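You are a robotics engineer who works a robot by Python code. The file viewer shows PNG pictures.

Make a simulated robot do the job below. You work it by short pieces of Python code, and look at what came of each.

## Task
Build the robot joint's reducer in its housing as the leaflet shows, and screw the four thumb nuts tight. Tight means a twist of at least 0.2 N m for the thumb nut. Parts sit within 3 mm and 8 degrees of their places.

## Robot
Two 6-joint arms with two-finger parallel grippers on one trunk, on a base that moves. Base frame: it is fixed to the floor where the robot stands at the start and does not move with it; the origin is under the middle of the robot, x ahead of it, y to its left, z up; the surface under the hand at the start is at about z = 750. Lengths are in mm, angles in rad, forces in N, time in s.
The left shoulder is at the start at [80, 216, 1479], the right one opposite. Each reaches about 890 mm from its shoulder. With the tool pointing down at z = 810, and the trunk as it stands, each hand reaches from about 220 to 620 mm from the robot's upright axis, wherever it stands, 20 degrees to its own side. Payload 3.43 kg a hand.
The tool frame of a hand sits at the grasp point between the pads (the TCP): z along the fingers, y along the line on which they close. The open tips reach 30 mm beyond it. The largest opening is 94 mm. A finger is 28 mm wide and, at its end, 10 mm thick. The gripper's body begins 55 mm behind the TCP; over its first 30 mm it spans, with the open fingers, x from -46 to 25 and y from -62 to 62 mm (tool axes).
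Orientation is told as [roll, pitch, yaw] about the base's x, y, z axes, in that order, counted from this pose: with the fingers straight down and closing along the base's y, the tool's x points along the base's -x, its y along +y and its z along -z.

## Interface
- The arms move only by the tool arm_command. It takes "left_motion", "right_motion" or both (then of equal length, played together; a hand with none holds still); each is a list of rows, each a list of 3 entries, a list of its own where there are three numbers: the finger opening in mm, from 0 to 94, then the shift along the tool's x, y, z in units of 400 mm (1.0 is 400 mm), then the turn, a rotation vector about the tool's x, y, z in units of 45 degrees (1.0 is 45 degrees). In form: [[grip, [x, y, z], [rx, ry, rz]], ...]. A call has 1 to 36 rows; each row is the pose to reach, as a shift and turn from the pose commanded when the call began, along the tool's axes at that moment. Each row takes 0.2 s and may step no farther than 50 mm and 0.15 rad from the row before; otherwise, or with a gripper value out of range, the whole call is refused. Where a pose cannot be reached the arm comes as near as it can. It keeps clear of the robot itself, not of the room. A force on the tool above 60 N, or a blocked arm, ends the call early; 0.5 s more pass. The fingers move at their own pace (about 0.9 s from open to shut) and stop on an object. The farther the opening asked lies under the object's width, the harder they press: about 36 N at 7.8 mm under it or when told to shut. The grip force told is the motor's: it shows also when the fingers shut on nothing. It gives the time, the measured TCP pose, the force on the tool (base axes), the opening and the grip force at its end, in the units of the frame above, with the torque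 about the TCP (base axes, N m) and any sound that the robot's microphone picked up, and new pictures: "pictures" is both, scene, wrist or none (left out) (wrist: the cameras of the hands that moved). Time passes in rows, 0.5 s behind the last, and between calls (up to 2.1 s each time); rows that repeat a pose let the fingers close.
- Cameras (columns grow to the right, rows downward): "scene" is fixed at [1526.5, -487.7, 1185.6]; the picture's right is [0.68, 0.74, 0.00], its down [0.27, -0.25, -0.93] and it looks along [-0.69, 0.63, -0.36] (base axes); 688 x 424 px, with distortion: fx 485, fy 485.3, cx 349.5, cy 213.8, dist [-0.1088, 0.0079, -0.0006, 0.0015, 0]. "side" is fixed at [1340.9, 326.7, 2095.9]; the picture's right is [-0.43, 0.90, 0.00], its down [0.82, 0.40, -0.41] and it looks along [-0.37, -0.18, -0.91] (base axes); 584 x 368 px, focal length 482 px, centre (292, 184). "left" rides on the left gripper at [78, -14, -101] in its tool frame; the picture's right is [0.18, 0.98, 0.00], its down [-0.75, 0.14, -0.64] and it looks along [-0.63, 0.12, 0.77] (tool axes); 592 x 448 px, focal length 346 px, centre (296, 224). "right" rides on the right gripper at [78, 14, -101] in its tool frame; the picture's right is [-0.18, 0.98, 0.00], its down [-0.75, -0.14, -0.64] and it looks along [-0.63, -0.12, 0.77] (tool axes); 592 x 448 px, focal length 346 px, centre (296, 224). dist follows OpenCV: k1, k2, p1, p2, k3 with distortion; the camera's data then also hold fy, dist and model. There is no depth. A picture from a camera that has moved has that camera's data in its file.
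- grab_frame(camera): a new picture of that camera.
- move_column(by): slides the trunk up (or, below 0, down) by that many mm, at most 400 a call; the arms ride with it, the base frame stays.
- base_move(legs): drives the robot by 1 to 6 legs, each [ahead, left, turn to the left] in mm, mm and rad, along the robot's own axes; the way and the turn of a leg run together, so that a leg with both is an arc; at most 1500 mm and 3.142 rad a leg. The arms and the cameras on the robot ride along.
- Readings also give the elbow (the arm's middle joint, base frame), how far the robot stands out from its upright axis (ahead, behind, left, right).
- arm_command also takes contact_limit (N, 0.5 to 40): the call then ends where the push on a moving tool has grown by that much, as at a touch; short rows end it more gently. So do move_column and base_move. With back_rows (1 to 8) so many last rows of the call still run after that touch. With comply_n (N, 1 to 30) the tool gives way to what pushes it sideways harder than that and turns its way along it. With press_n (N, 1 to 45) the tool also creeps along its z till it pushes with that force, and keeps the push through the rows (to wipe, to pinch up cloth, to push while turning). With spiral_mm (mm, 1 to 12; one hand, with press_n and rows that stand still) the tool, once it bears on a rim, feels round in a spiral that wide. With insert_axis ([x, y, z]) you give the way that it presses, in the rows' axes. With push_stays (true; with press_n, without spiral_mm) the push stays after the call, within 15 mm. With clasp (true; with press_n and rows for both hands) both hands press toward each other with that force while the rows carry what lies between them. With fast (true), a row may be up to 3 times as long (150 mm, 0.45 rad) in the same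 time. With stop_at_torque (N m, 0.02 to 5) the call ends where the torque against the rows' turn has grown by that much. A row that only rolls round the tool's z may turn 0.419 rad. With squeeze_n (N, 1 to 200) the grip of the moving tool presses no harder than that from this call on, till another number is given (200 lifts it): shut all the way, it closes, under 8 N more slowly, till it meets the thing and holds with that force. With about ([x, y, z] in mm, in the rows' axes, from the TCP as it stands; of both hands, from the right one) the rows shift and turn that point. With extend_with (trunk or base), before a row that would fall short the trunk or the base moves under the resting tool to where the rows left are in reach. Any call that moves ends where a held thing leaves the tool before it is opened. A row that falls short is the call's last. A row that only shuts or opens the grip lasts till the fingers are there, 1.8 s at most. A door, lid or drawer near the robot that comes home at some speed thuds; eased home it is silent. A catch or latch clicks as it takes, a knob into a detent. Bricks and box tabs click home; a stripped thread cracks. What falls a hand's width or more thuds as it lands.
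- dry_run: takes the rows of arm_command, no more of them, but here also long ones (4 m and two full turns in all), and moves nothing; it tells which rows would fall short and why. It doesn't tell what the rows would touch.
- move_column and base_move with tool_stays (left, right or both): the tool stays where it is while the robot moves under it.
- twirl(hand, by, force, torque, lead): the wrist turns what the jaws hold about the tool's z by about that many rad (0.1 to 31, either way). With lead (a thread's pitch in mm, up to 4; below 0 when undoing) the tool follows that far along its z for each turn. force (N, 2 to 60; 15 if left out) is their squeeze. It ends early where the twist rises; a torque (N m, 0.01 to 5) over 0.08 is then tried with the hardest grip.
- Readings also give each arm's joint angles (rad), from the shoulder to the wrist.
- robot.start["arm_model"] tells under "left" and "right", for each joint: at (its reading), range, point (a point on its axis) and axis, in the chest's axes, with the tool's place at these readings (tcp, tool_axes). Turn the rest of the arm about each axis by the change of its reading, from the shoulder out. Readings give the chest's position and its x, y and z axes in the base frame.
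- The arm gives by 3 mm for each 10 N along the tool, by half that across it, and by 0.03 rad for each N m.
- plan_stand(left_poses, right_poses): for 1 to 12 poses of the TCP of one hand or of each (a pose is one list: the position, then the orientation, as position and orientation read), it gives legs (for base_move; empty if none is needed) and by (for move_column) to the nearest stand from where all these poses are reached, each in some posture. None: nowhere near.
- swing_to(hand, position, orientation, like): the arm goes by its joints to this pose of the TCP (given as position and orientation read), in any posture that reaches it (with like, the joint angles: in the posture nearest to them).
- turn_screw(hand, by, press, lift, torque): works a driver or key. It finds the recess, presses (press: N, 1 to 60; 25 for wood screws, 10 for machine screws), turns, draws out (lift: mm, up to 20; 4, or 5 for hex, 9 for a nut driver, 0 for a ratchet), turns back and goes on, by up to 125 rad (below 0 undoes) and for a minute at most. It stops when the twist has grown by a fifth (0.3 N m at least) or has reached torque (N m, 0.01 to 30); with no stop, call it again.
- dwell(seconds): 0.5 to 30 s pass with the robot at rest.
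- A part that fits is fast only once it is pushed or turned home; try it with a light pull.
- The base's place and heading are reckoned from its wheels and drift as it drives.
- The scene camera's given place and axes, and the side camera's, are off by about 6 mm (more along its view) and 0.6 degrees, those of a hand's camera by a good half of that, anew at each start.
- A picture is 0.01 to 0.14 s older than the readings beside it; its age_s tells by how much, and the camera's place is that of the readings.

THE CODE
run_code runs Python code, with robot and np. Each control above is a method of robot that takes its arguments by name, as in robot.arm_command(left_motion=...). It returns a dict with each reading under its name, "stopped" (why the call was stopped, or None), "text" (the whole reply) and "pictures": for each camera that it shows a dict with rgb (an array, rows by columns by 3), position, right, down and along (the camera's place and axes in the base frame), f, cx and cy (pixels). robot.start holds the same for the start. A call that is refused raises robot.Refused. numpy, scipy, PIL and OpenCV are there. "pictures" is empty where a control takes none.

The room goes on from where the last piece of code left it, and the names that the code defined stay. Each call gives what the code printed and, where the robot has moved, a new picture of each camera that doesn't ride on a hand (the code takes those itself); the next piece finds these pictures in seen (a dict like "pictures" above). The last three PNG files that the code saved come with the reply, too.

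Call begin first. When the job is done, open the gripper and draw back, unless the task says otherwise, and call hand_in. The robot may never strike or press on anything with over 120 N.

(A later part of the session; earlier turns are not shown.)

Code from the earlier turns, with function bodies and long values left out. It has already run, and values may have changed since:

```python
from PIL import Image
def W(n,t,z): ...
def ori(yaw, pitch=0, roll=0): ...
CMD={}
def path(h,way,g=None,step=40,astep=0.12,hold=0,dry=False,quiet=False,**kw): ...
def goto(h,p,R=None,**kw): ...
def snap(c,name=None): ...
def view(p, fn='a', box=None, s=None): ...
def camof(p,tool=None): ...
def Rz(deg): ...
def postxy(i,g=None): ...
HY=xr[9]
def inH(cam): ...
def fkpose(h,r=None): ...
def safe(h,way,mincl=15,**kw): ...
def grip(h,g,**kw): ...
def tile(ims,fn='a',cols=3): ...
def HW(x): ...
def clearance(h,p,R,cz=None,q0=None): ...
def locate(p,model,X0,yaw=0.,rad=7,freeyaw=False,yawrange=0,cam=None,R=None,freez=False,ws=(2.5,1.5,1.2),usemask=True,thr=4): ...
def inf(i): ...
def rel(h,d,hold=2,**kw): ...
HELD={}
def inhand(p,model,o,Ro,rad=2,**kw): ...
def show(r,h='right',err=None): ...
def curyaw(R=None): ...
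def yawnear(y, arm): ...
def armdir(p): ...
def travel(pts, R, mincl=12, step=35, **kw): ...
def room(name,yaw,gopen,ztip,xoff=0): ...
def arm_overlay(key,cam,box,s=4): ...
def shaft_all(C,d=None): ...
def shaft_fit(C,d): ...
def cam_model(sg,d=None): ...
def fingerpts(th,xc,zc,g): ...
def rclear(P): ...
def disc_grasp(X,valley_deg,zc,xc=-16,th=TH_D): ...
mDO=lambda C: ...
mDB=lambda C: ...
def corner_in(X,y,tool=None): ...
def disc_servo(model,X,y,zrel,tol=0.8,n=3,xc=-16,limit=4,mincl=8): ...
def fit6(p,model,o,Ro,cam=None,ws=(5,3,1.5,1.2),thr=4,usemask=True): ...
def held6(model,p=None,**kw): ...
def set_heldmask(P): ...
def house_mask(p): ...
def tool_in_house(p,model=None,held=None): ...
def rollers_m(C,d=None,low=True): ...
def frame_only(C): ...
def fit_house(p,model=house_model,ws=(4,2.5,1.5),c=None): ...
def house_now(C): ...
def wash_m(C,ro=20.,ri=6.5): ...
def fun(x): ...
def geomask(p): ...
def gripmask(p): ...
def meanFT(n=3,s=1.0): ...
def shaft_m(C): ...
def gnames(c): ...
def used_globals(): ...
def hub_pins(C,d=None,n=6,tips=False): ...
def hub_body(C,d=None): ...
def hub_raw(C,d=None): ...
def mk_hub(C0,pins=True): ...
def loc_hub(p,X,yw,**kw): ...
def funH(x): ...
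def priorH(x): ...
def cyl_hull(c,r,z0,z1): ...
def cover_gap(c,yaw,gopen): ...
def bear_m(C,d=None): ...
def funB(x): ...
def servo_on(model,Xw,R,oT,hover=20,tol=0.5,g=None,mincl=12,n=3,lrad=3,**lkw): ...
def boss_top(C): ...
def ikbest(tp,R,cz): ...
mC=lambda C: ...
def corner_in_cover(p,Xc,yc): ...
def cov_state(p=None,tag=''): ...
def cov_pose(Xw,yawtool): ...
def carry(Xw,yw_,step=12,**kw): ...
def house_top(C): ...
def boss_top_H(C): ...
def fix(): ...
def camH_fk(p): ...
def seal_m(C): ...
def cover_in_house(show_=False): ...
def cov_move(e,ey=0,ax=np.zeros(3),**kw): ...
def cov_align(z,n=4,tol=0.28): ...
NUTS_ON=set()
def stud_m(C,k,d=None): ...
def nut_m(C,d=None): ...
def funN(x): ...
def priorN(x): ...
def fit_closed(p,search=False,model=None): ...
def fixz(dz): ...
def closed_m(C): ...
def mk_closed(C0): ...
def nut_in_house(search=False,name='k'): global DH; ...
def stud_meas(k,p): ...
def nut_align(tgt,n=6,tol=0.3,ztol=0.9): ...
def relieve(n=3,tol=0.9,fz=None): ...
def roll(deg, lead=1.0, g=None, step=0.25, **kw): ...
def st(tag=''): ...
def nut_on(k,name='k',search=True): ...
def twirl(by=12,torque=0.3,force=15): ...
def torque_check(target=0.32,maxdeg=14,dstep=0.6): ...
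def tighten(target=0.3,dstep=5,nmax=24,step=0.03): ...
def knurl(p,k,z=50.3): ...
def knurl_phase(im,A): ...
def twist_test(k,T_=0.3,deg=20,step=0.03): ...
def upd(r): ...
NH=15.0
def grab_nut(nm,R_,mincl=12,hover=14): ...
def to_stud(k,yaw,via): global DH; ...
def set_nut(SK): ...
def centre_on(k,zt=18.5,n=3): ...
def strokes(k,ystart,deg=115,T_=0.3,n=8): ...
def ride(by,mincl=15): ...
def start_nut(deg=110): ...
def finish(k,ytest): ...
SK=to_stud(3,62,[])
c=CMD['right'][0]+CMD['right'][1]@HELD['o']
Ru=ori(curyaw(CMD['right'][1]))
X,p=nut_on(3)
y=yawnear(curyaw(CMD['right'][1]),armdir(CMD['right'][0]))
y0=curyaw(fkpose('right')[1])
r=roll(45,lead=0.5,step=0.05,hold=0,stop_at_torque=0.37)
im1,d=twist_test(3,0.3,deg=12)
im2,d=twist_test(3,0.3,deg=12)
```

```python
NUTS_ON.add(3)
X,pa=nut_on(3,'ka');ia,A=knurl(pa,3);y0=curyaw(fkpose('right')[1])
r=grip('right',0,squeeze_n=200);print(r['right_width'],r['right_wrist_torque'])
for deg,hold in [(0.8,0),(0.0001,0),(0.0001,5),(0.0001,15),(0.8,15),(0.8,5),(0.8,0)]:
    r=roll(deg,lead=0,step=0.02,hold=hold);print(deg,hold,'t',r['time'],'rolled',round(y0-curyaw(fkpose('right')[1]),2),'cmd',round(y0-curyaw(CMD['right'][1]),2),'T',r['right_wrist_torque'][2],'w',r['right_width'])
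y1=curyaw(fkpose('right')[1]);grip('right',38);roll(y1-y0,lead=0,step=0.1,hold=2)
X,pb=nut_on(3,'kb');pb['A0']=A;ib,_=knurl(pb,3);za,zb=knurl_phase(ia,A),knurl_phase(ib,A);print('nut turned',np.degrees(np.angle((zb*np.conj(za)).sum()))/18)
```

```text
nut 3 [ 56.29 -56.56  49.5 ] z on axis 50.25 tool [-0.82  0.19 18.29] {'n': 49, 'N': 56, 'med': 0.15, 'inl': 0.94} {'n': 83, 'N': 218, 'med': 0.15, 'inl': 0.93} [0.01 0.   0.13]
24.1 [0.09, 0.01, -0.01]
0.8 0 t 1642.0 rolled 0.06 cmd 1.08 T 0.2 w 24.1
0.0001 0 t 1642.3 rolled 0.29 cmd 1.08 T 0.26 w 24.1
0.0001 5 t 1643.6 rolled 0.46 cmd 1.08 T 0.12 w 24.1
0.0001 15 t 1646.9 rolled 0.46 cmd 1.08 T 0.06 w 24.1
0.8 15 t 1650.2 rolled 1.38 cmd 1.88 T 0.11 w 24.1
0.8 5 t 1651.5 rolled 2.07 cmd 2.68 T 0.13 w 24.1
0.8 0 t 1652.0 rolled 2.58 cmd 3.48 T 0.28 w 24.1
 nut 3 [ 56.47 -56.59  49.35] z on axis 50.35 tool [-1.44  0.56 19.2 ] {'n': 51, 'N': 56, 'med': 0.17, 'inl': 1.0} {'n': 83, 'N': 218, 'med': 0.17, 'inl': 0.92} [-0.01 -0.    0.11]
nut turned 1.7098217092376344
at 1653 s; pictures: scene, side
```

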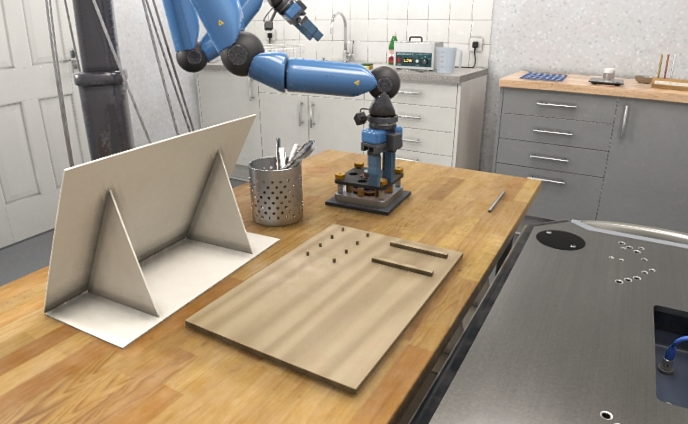

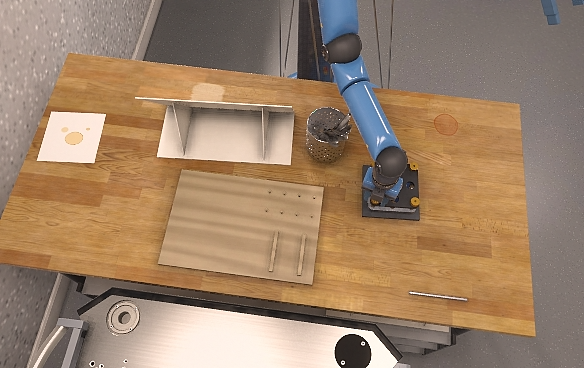

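```python
def recheck(k,yaw):
    r=rel('right',[0,0,35],step=6,contact_limit=5,quiet=True);assert not r['stopped']
    tp=HW([*(postxy(k)+[0.3,0]),50+19+35]);r=travel([tp],ori(yaw),g=40,step=20,mincl=12)
    r=rel('right',[0,0,-18],step=6,contact_limit=4,quiet=True);assert not r['stopped']
    p=snap('right','k');o,Ro,i=inhand(p,nut_m,np.array([0,-0.3,36.]),p['fk'][1].T,rad=4,freez=True,thr=3);assert i['inl']>0.75 and i['n']>40,inf(i)
    r=rel('right',p['fk'][1]@(o-[0,-0.3,18.5]),step=3,contact_limit=4,quiet=True);assert not r['stopped']
    centre_on(k,n=2);X,pa=nut_on(k,'ka');ia,A=knurl(pa,k);y0=curyaw(fkpose('right')[1])
    r=grip('right',0,squeeze_n=200);w0=r['right_width']
    r=roll(50,lead=0.3,step=0.05,hold=0,stop_at_torque=0.35);y1=curyaw(fkpose('right')[1]);print(' NUT',k,'rolled',round(y0-y1,1),'w',w0,r['right_width'],r['stopped'])
    grip('right',38);roll(y1-y0,lead=0,step=0.1,hold=2)
    X,pb=nut_on(k,'kb');pb['A0']=A;ib,_=knurl(pb,k);za,zb=knurl_phase(ia,A),knurl_phase(ib,A);print('  nut turned (mod 20)',round(np.degrees(np.angle((zb*np.conj(za)).sum()))/18,1))
recheck(0,-18);recheck(1,22);recheck(2,-15)
```

```text
nut in tool [ 0.67 -1.42 19.55] {'n': 54, 'N': 56, 'med': 0.16, 'inl': 0.98}
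  nut in tool [ 0.51 -1.16 19.52] {'n': 54, 'N': 56, 'med': 0.19, 'inl': 0.93}
  nut in tool [ 0.78  0.56 19.13] {'n': 54, 'N': 56, 'med': 0.15, 'inl': 0.98}
 nut 0 [55.79 55.92 50.18] z on axis 50.08 tool [ 0.79  0.56 19.12] {'n': 53, 'N': 56, 'med': 0.16, 'inl': 0.98} {'n': 128, 'N': 216, 'med': 0.16, 'inl': 0.92} [-0.01  0.02  0.2 ]
right NT [814.3 175.  851.2] rpy [  0.1  -0.1 -28.5] F(H) [ 0.4 -0.3  0.5] Tq [-0.01, 0.01, -0.03] w 23.9 g 36.1 {'stopped': 'stopped in row 5 (right hand'}
 NUT 0 rolled 11.1 w 23.7 23.9 stopped in row 5 (right hand): the torque grew by the amount asked; the commanded pose is now the measured one
 nut 0 [55.62 56.16 50.61] z on axis 50.08 tool [ 0.52  0.48 18.57] {'n': 53, 'N': 56, 'med': 0.16, 'inl': 0.98} {'n': 131, 'N': 216, 'med': 0.17, 'inl': 0.86} [-0.01  0.01  0.24]
  nut turned (mod 20) 0.8
  nut in tool [ 0.72  0.68 17.19] {'n': 54, 'N': 56, 'med': 0.16, 'inl': 0.94}
  nut in tool [ 0.42 -0.45 18.  ] {'n': 50, 'N': 56, 'med': 0.19, 'inl': 0.94}
 nut 1 [-56.52  55.61  50.38] z on axis 49.77 tool [ 0.45 -0.45 18.  ] {'n': 49, 'N': 56, 'med': 0.21, 'inl': 0.94} {'n': 116, 'N': 220, 'med': 0.19, 'inl': 0.96} [-0.02  0.02  0.09]
right NT [702.4 168.7 850.2] rpy [-0.1 -0.1 20.1] F(H) [-0.3 -0.7  0.7] Tq [-0.01, 0.04, -0.04] w 24.0 g 36.4 {'stopped': 'stopped in row 3 (right hand'}
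 NUT 1 rolled 2.3 w 23.9 24.0 stopped in row 3 (right hand): the torque grew by the amount asked; the commanded pose is now the measured one
 nut 1 [-56.5   55.49  50.32] z on axis 49.78 tool [ 0.61 -0.31 17.94] {'n': 54, 'N': 56, 'med': 0.21, 'inl': 0.93} {'n': 115, 'N': 221, 'med': 0.14, 'inl': 0.95} [-0.02  0.12  0.28]
  nut turned (mod 20) 0.6
  nut in tool [ 0.44 -1.65 18.75] {'n': 53, 'N': 56, 'med': 0.19, 'inl': 0.94}
  nut in tool [ 0.04 -0.74 18.3 ] {'n': 56, 'N': 56, 'med': 0.18, 'inl': 0.93}
 nut 2 [-56.18 -56.2   50.7 ] z on axis 50.74 tool [ 0.03 -0.74 18.3 ] {'n': 54, 'N': 56, 'med': 0.17, 'inl': 0.93} {'n': 130, 'N': 218, 'med': 0.16, 'inl': 0.89} [ 0.   -0.04  0.19]
right NT [707.1  57.2 849.6] rpy [ -0.1  -0.1 -21.7] F(H) [-0.3 -0.7  1.2] Tq [-0.03, 0.02, -0.11] w 23.7 g 35.5 {'stopped': 'stopped in row 4 (right hand'}
 NUT 2 rolled 6.8 w 23.7 23.7 stopped in row 4 (right hand): the torque grew by the amount asked; the commanded pose is now the measured one
 nut 2 [-55.82 -56.6   49.82] z on axis 50.65 tool [-1.5   0.27 19.32] {'n': 55, 'N': 56, 'med': 0.19, 'inl': 0.96} {'n': 124, 'N': 217, 'med': 0.16, 'inl': 0.9} [ 0.   -0.    0.19]
  nut turned (mod 20) 2.8
at 1690 s; pictures: scene, side
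```

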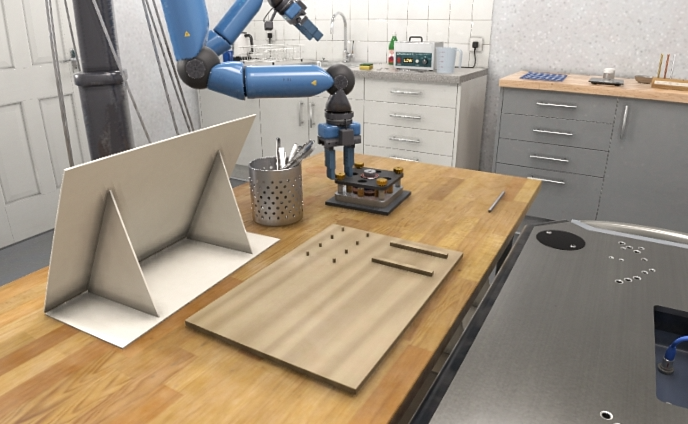

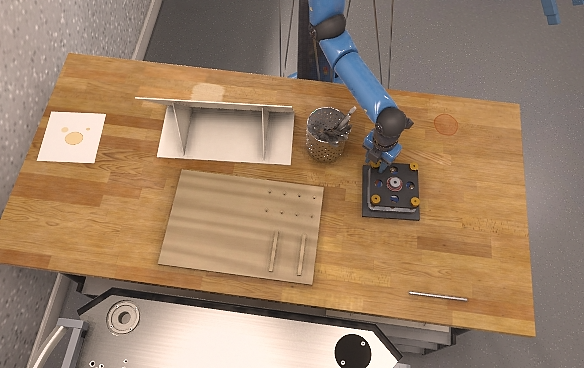

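```python
r=rel('right',[0,0,45],step=6,contact_limit=5,quiet=True);assert not r['stopped']
r=travel([HW([-15,10,125])],ori(HY),g=94,step=20,mincl=12)
p=snap('right','fin0');m=mk_closed(inH(camof(p))[0]);tpH,RtH,cm,info=fit_closed(p,True,m);print(inf(info),info['d'].round(1),info['a'].round(2))
for k in range(4):
    X,y,i=locate(p,nut_m,[*postxy(k),50],rad=1.4,cam=cm,freez=True,thr=3);print(k,X.round(1),inf(i))
view(p,'a',(130,170,490,448),3)
Rl=ori(HY+12,45);tp=HW([-75,25,62])-Rl@[14,0,30]
print(clearance('right',tp,Rl))
r=travel([HW([-40,40,135]),tp+[0,0,30]],Rl,g=94,step=20,mincl=15);r=safe('right',[(tp,Rl)],step=10,hold=2,contact_limit=4,quiet=True)
p=snap('right','fin1');view(p,'b',(100,130,592,448),2.6 if False else 3)
```

```text
{'n': 185, 'N': 222, 'med': 0.15, 'inl': 0.95} [ 0.3 -0.1  0.3] [-0.01  0.01  0.15]
0 [55.2 55.5 50.6] {'n': 53, 'N': 56, 'med': 0.14, 'inl': 0.96}
1 [-55.3  56.2  46.6] {'n': 37, 'N': 56, 'med': 0.23, 'inl': 0.92}
2 [-56.1 -56.1  50.8] {'n': 49, 'N': 56, 'med': 0.15, 'inl': 0.96}
3 [ 58.6 -57.7  47.3] {'n': 55, 'N': 56, 'med': 0.21, 'inl': 0.91}
(np.float64(0.0), {'upper': 192, 'fore': 83, 'wrist': 71, 'hand': 52, 'cam': 108}, array([-0.286, -0.2  ,  0.   ,  1.654, -0.69 , -1.   ,  1.107]))
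at 1697 s; pictures: scene, side, a.png, b.png
```

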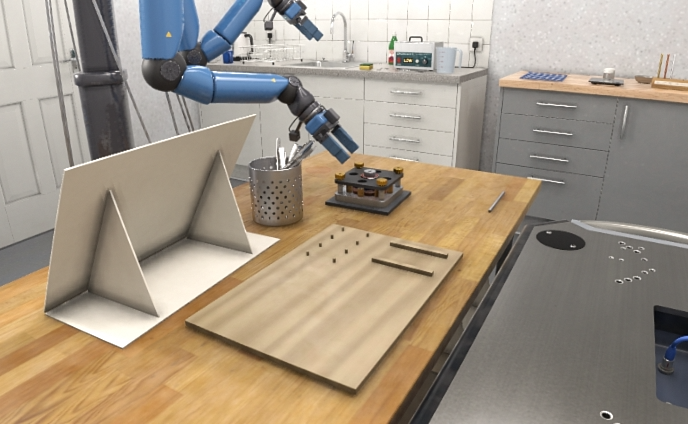

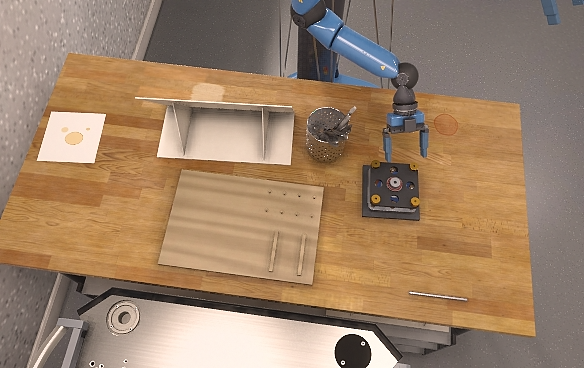

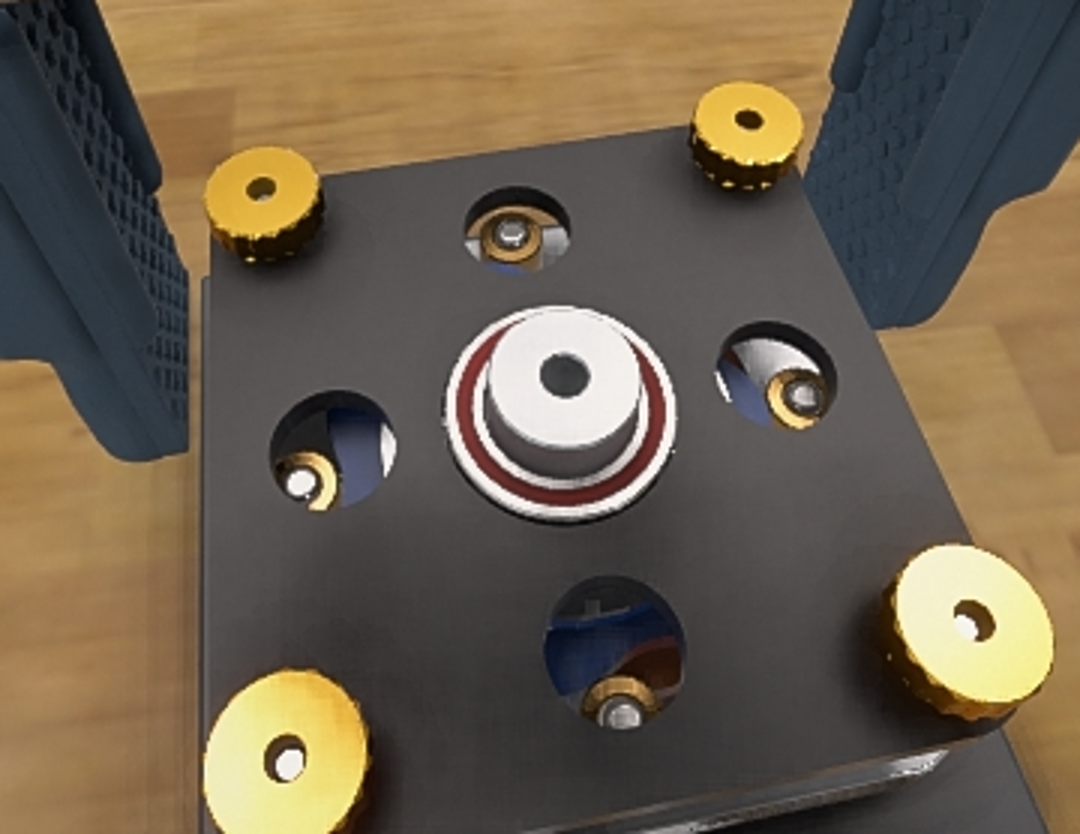

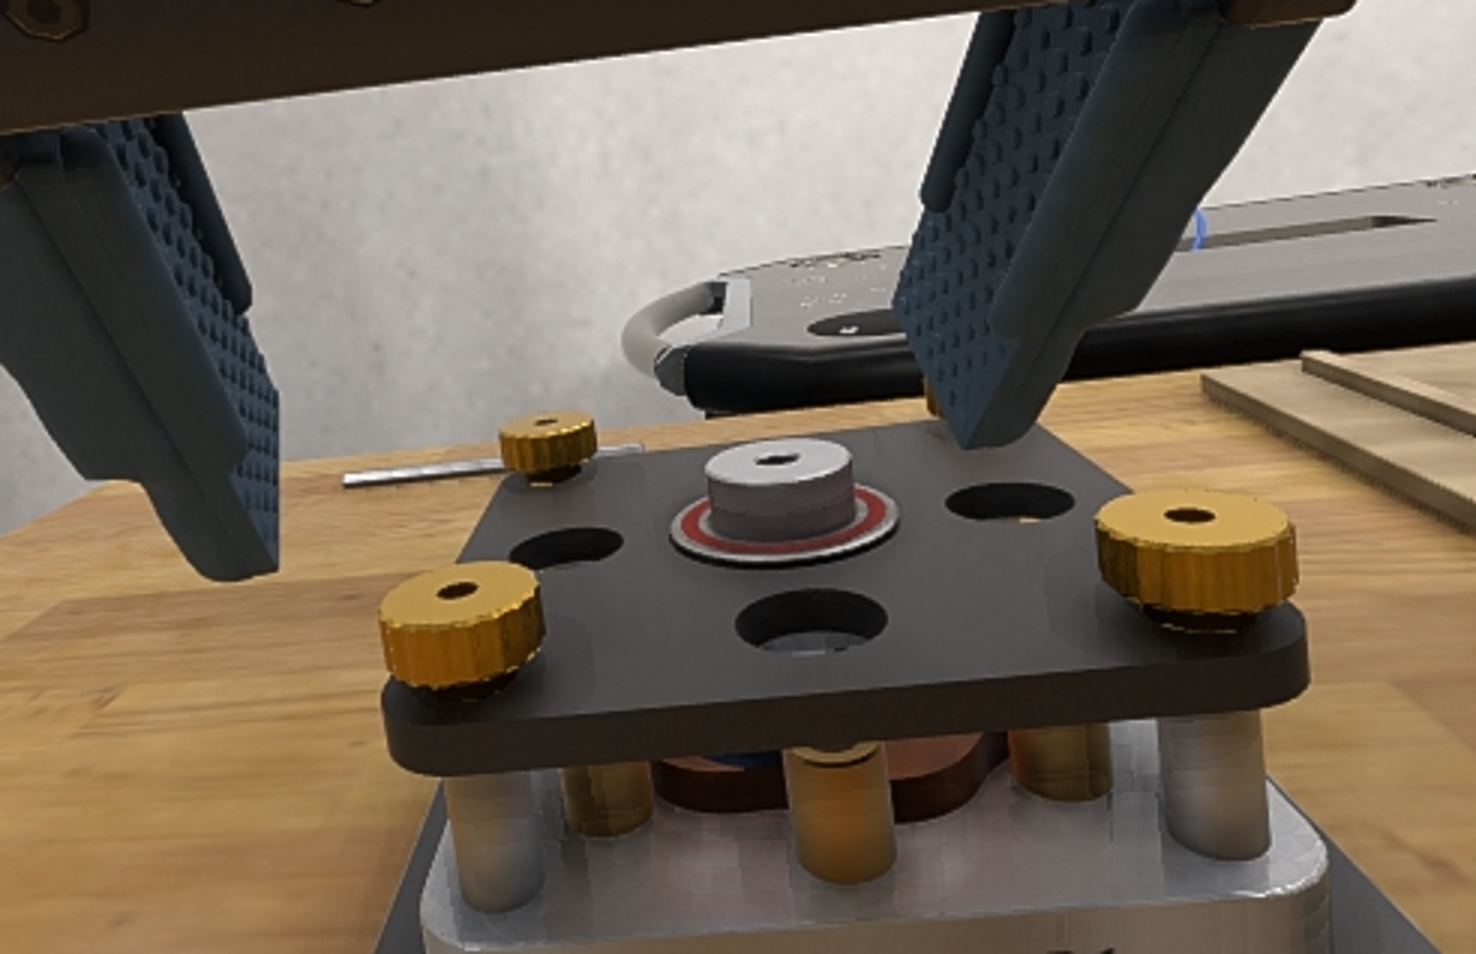

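```python
def heights(p,ks):
    m=mk_closed(inH(camof(p))[0]);tpH,RtH,cm,info=fit_closed(p,True,m);out=[]
    for k in ks:
        X,y,i=locate(p,nut_m,[*(postxy(k)+[0,-0.4]),50],rad=1.4,cam=cm,freez=True,thr=3);C=cm[0];u=X-C;s=(postxy(k)+[0,-0.4]-C[:2])@u[:2]/(u[:2]@u[:2]);out.append((k,round(float((C+s*u)[2]),2),i['n']))
    print(out,inf(info))
heights(p,[0,1,2])
r=safe('right',[(CMD['right'][0]+Rz(HY)@[0,0,6],Rl),(CMD['right'][0]+Rz(HY)@[25,-8,6],ori(HY+2,45))],step=10,hold=2,contact_limit=4,quiet=True)
p=snap('right','fin2');heights(p,[0,3,2]);view(p,'b',(100,130,592,448),2)
r=safe('right',[(CMD['right'][0]+[0,0,60],None)],step=15,quiet=True)
r=travel([W(680,230,1010)],ori(HY+20,15),g=94,step=25,mincl=20);show(r)
r=robot.dwell(seconds=2);upd(r)
ims=[]
for c in ('scene','side'):
    a=robot.start['pictures'][c]['rgb'];b=robot.grab_frame(camera=c)['pictures'][c]['rgb'];ims.append(np.hstack([a,b]))
w=max(i.shape[1] for i in ims);Image.fromarray(np.vstack([np.pad(i,((0,0),(0,w-i.shape[1]),(0,0))) for i in ims])).save('a.png')
```

```text
[(0, 49.59, 55), (1, 49.59, 55), (2, 49.7, 55)] {'n': 153, 'N': 169, 'med': 0.16, 'inl': 0.92}
[(0, 49.69, 55), (3, 49.83, 55), (2, 49.72, 56)] {'n': 169, 'N': 181, 'med': 0.17, 'inl': 0.92}
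right NT [ 677.3  233.9 1012. ] rpy [  0.2 -15.2  42.2] F(H) [-0.5  0.3  0.1] Tq [0.03, 0.0, 0.0] w 94.0 g 0.1 {}
at 1704 s; pictures: scene, side, b.png, a.png
```

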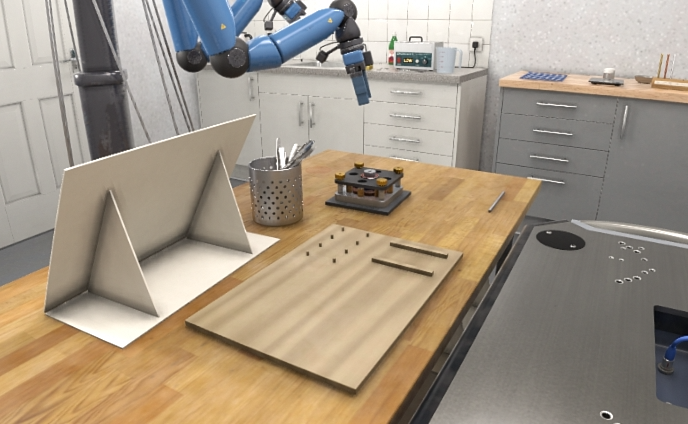

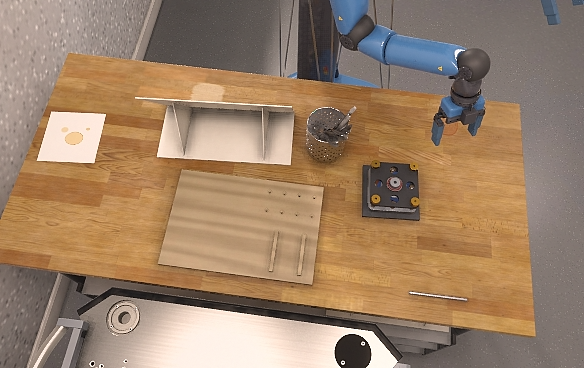

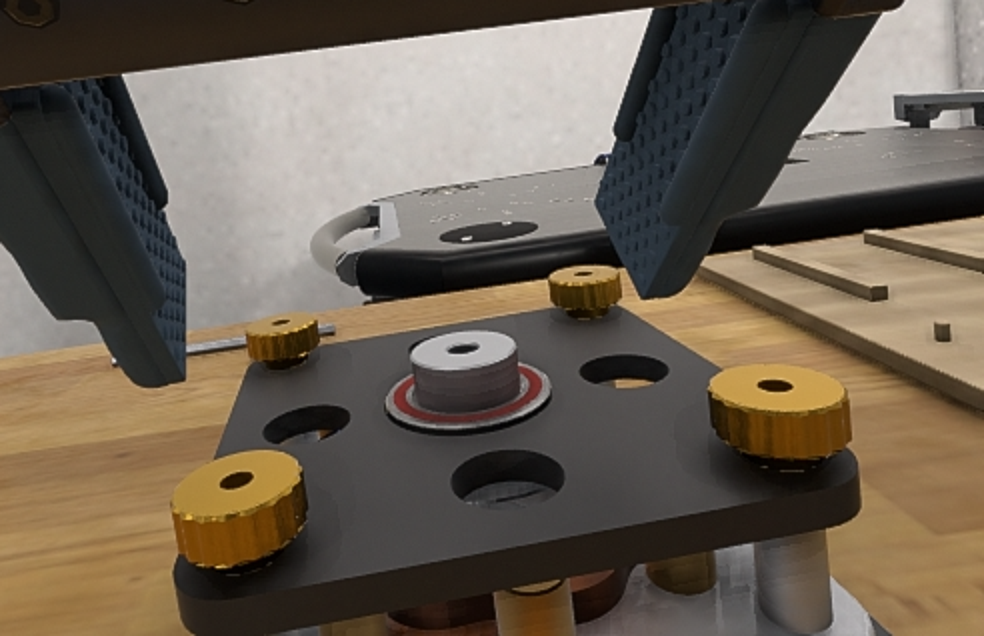

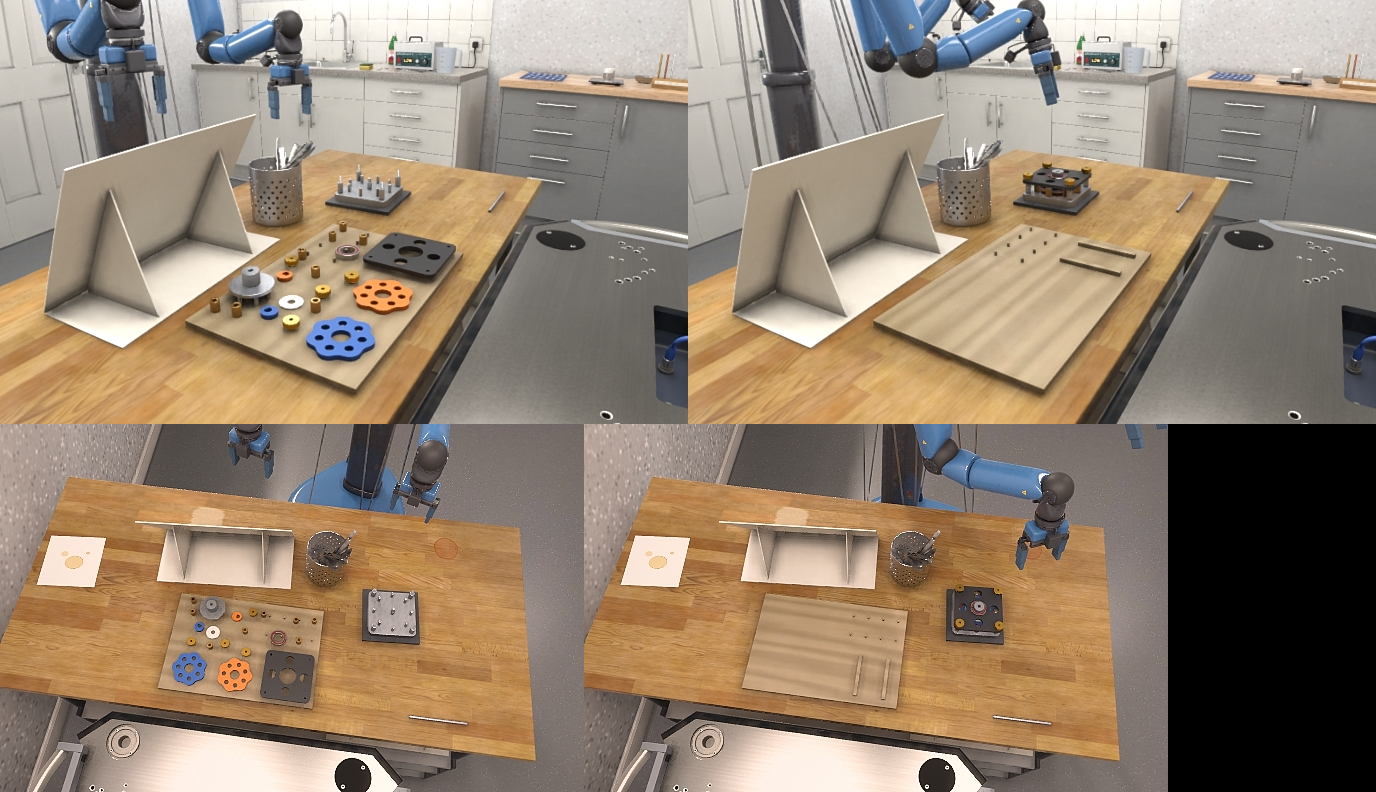

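Request:
hand_in()

```text
Handed in.
```

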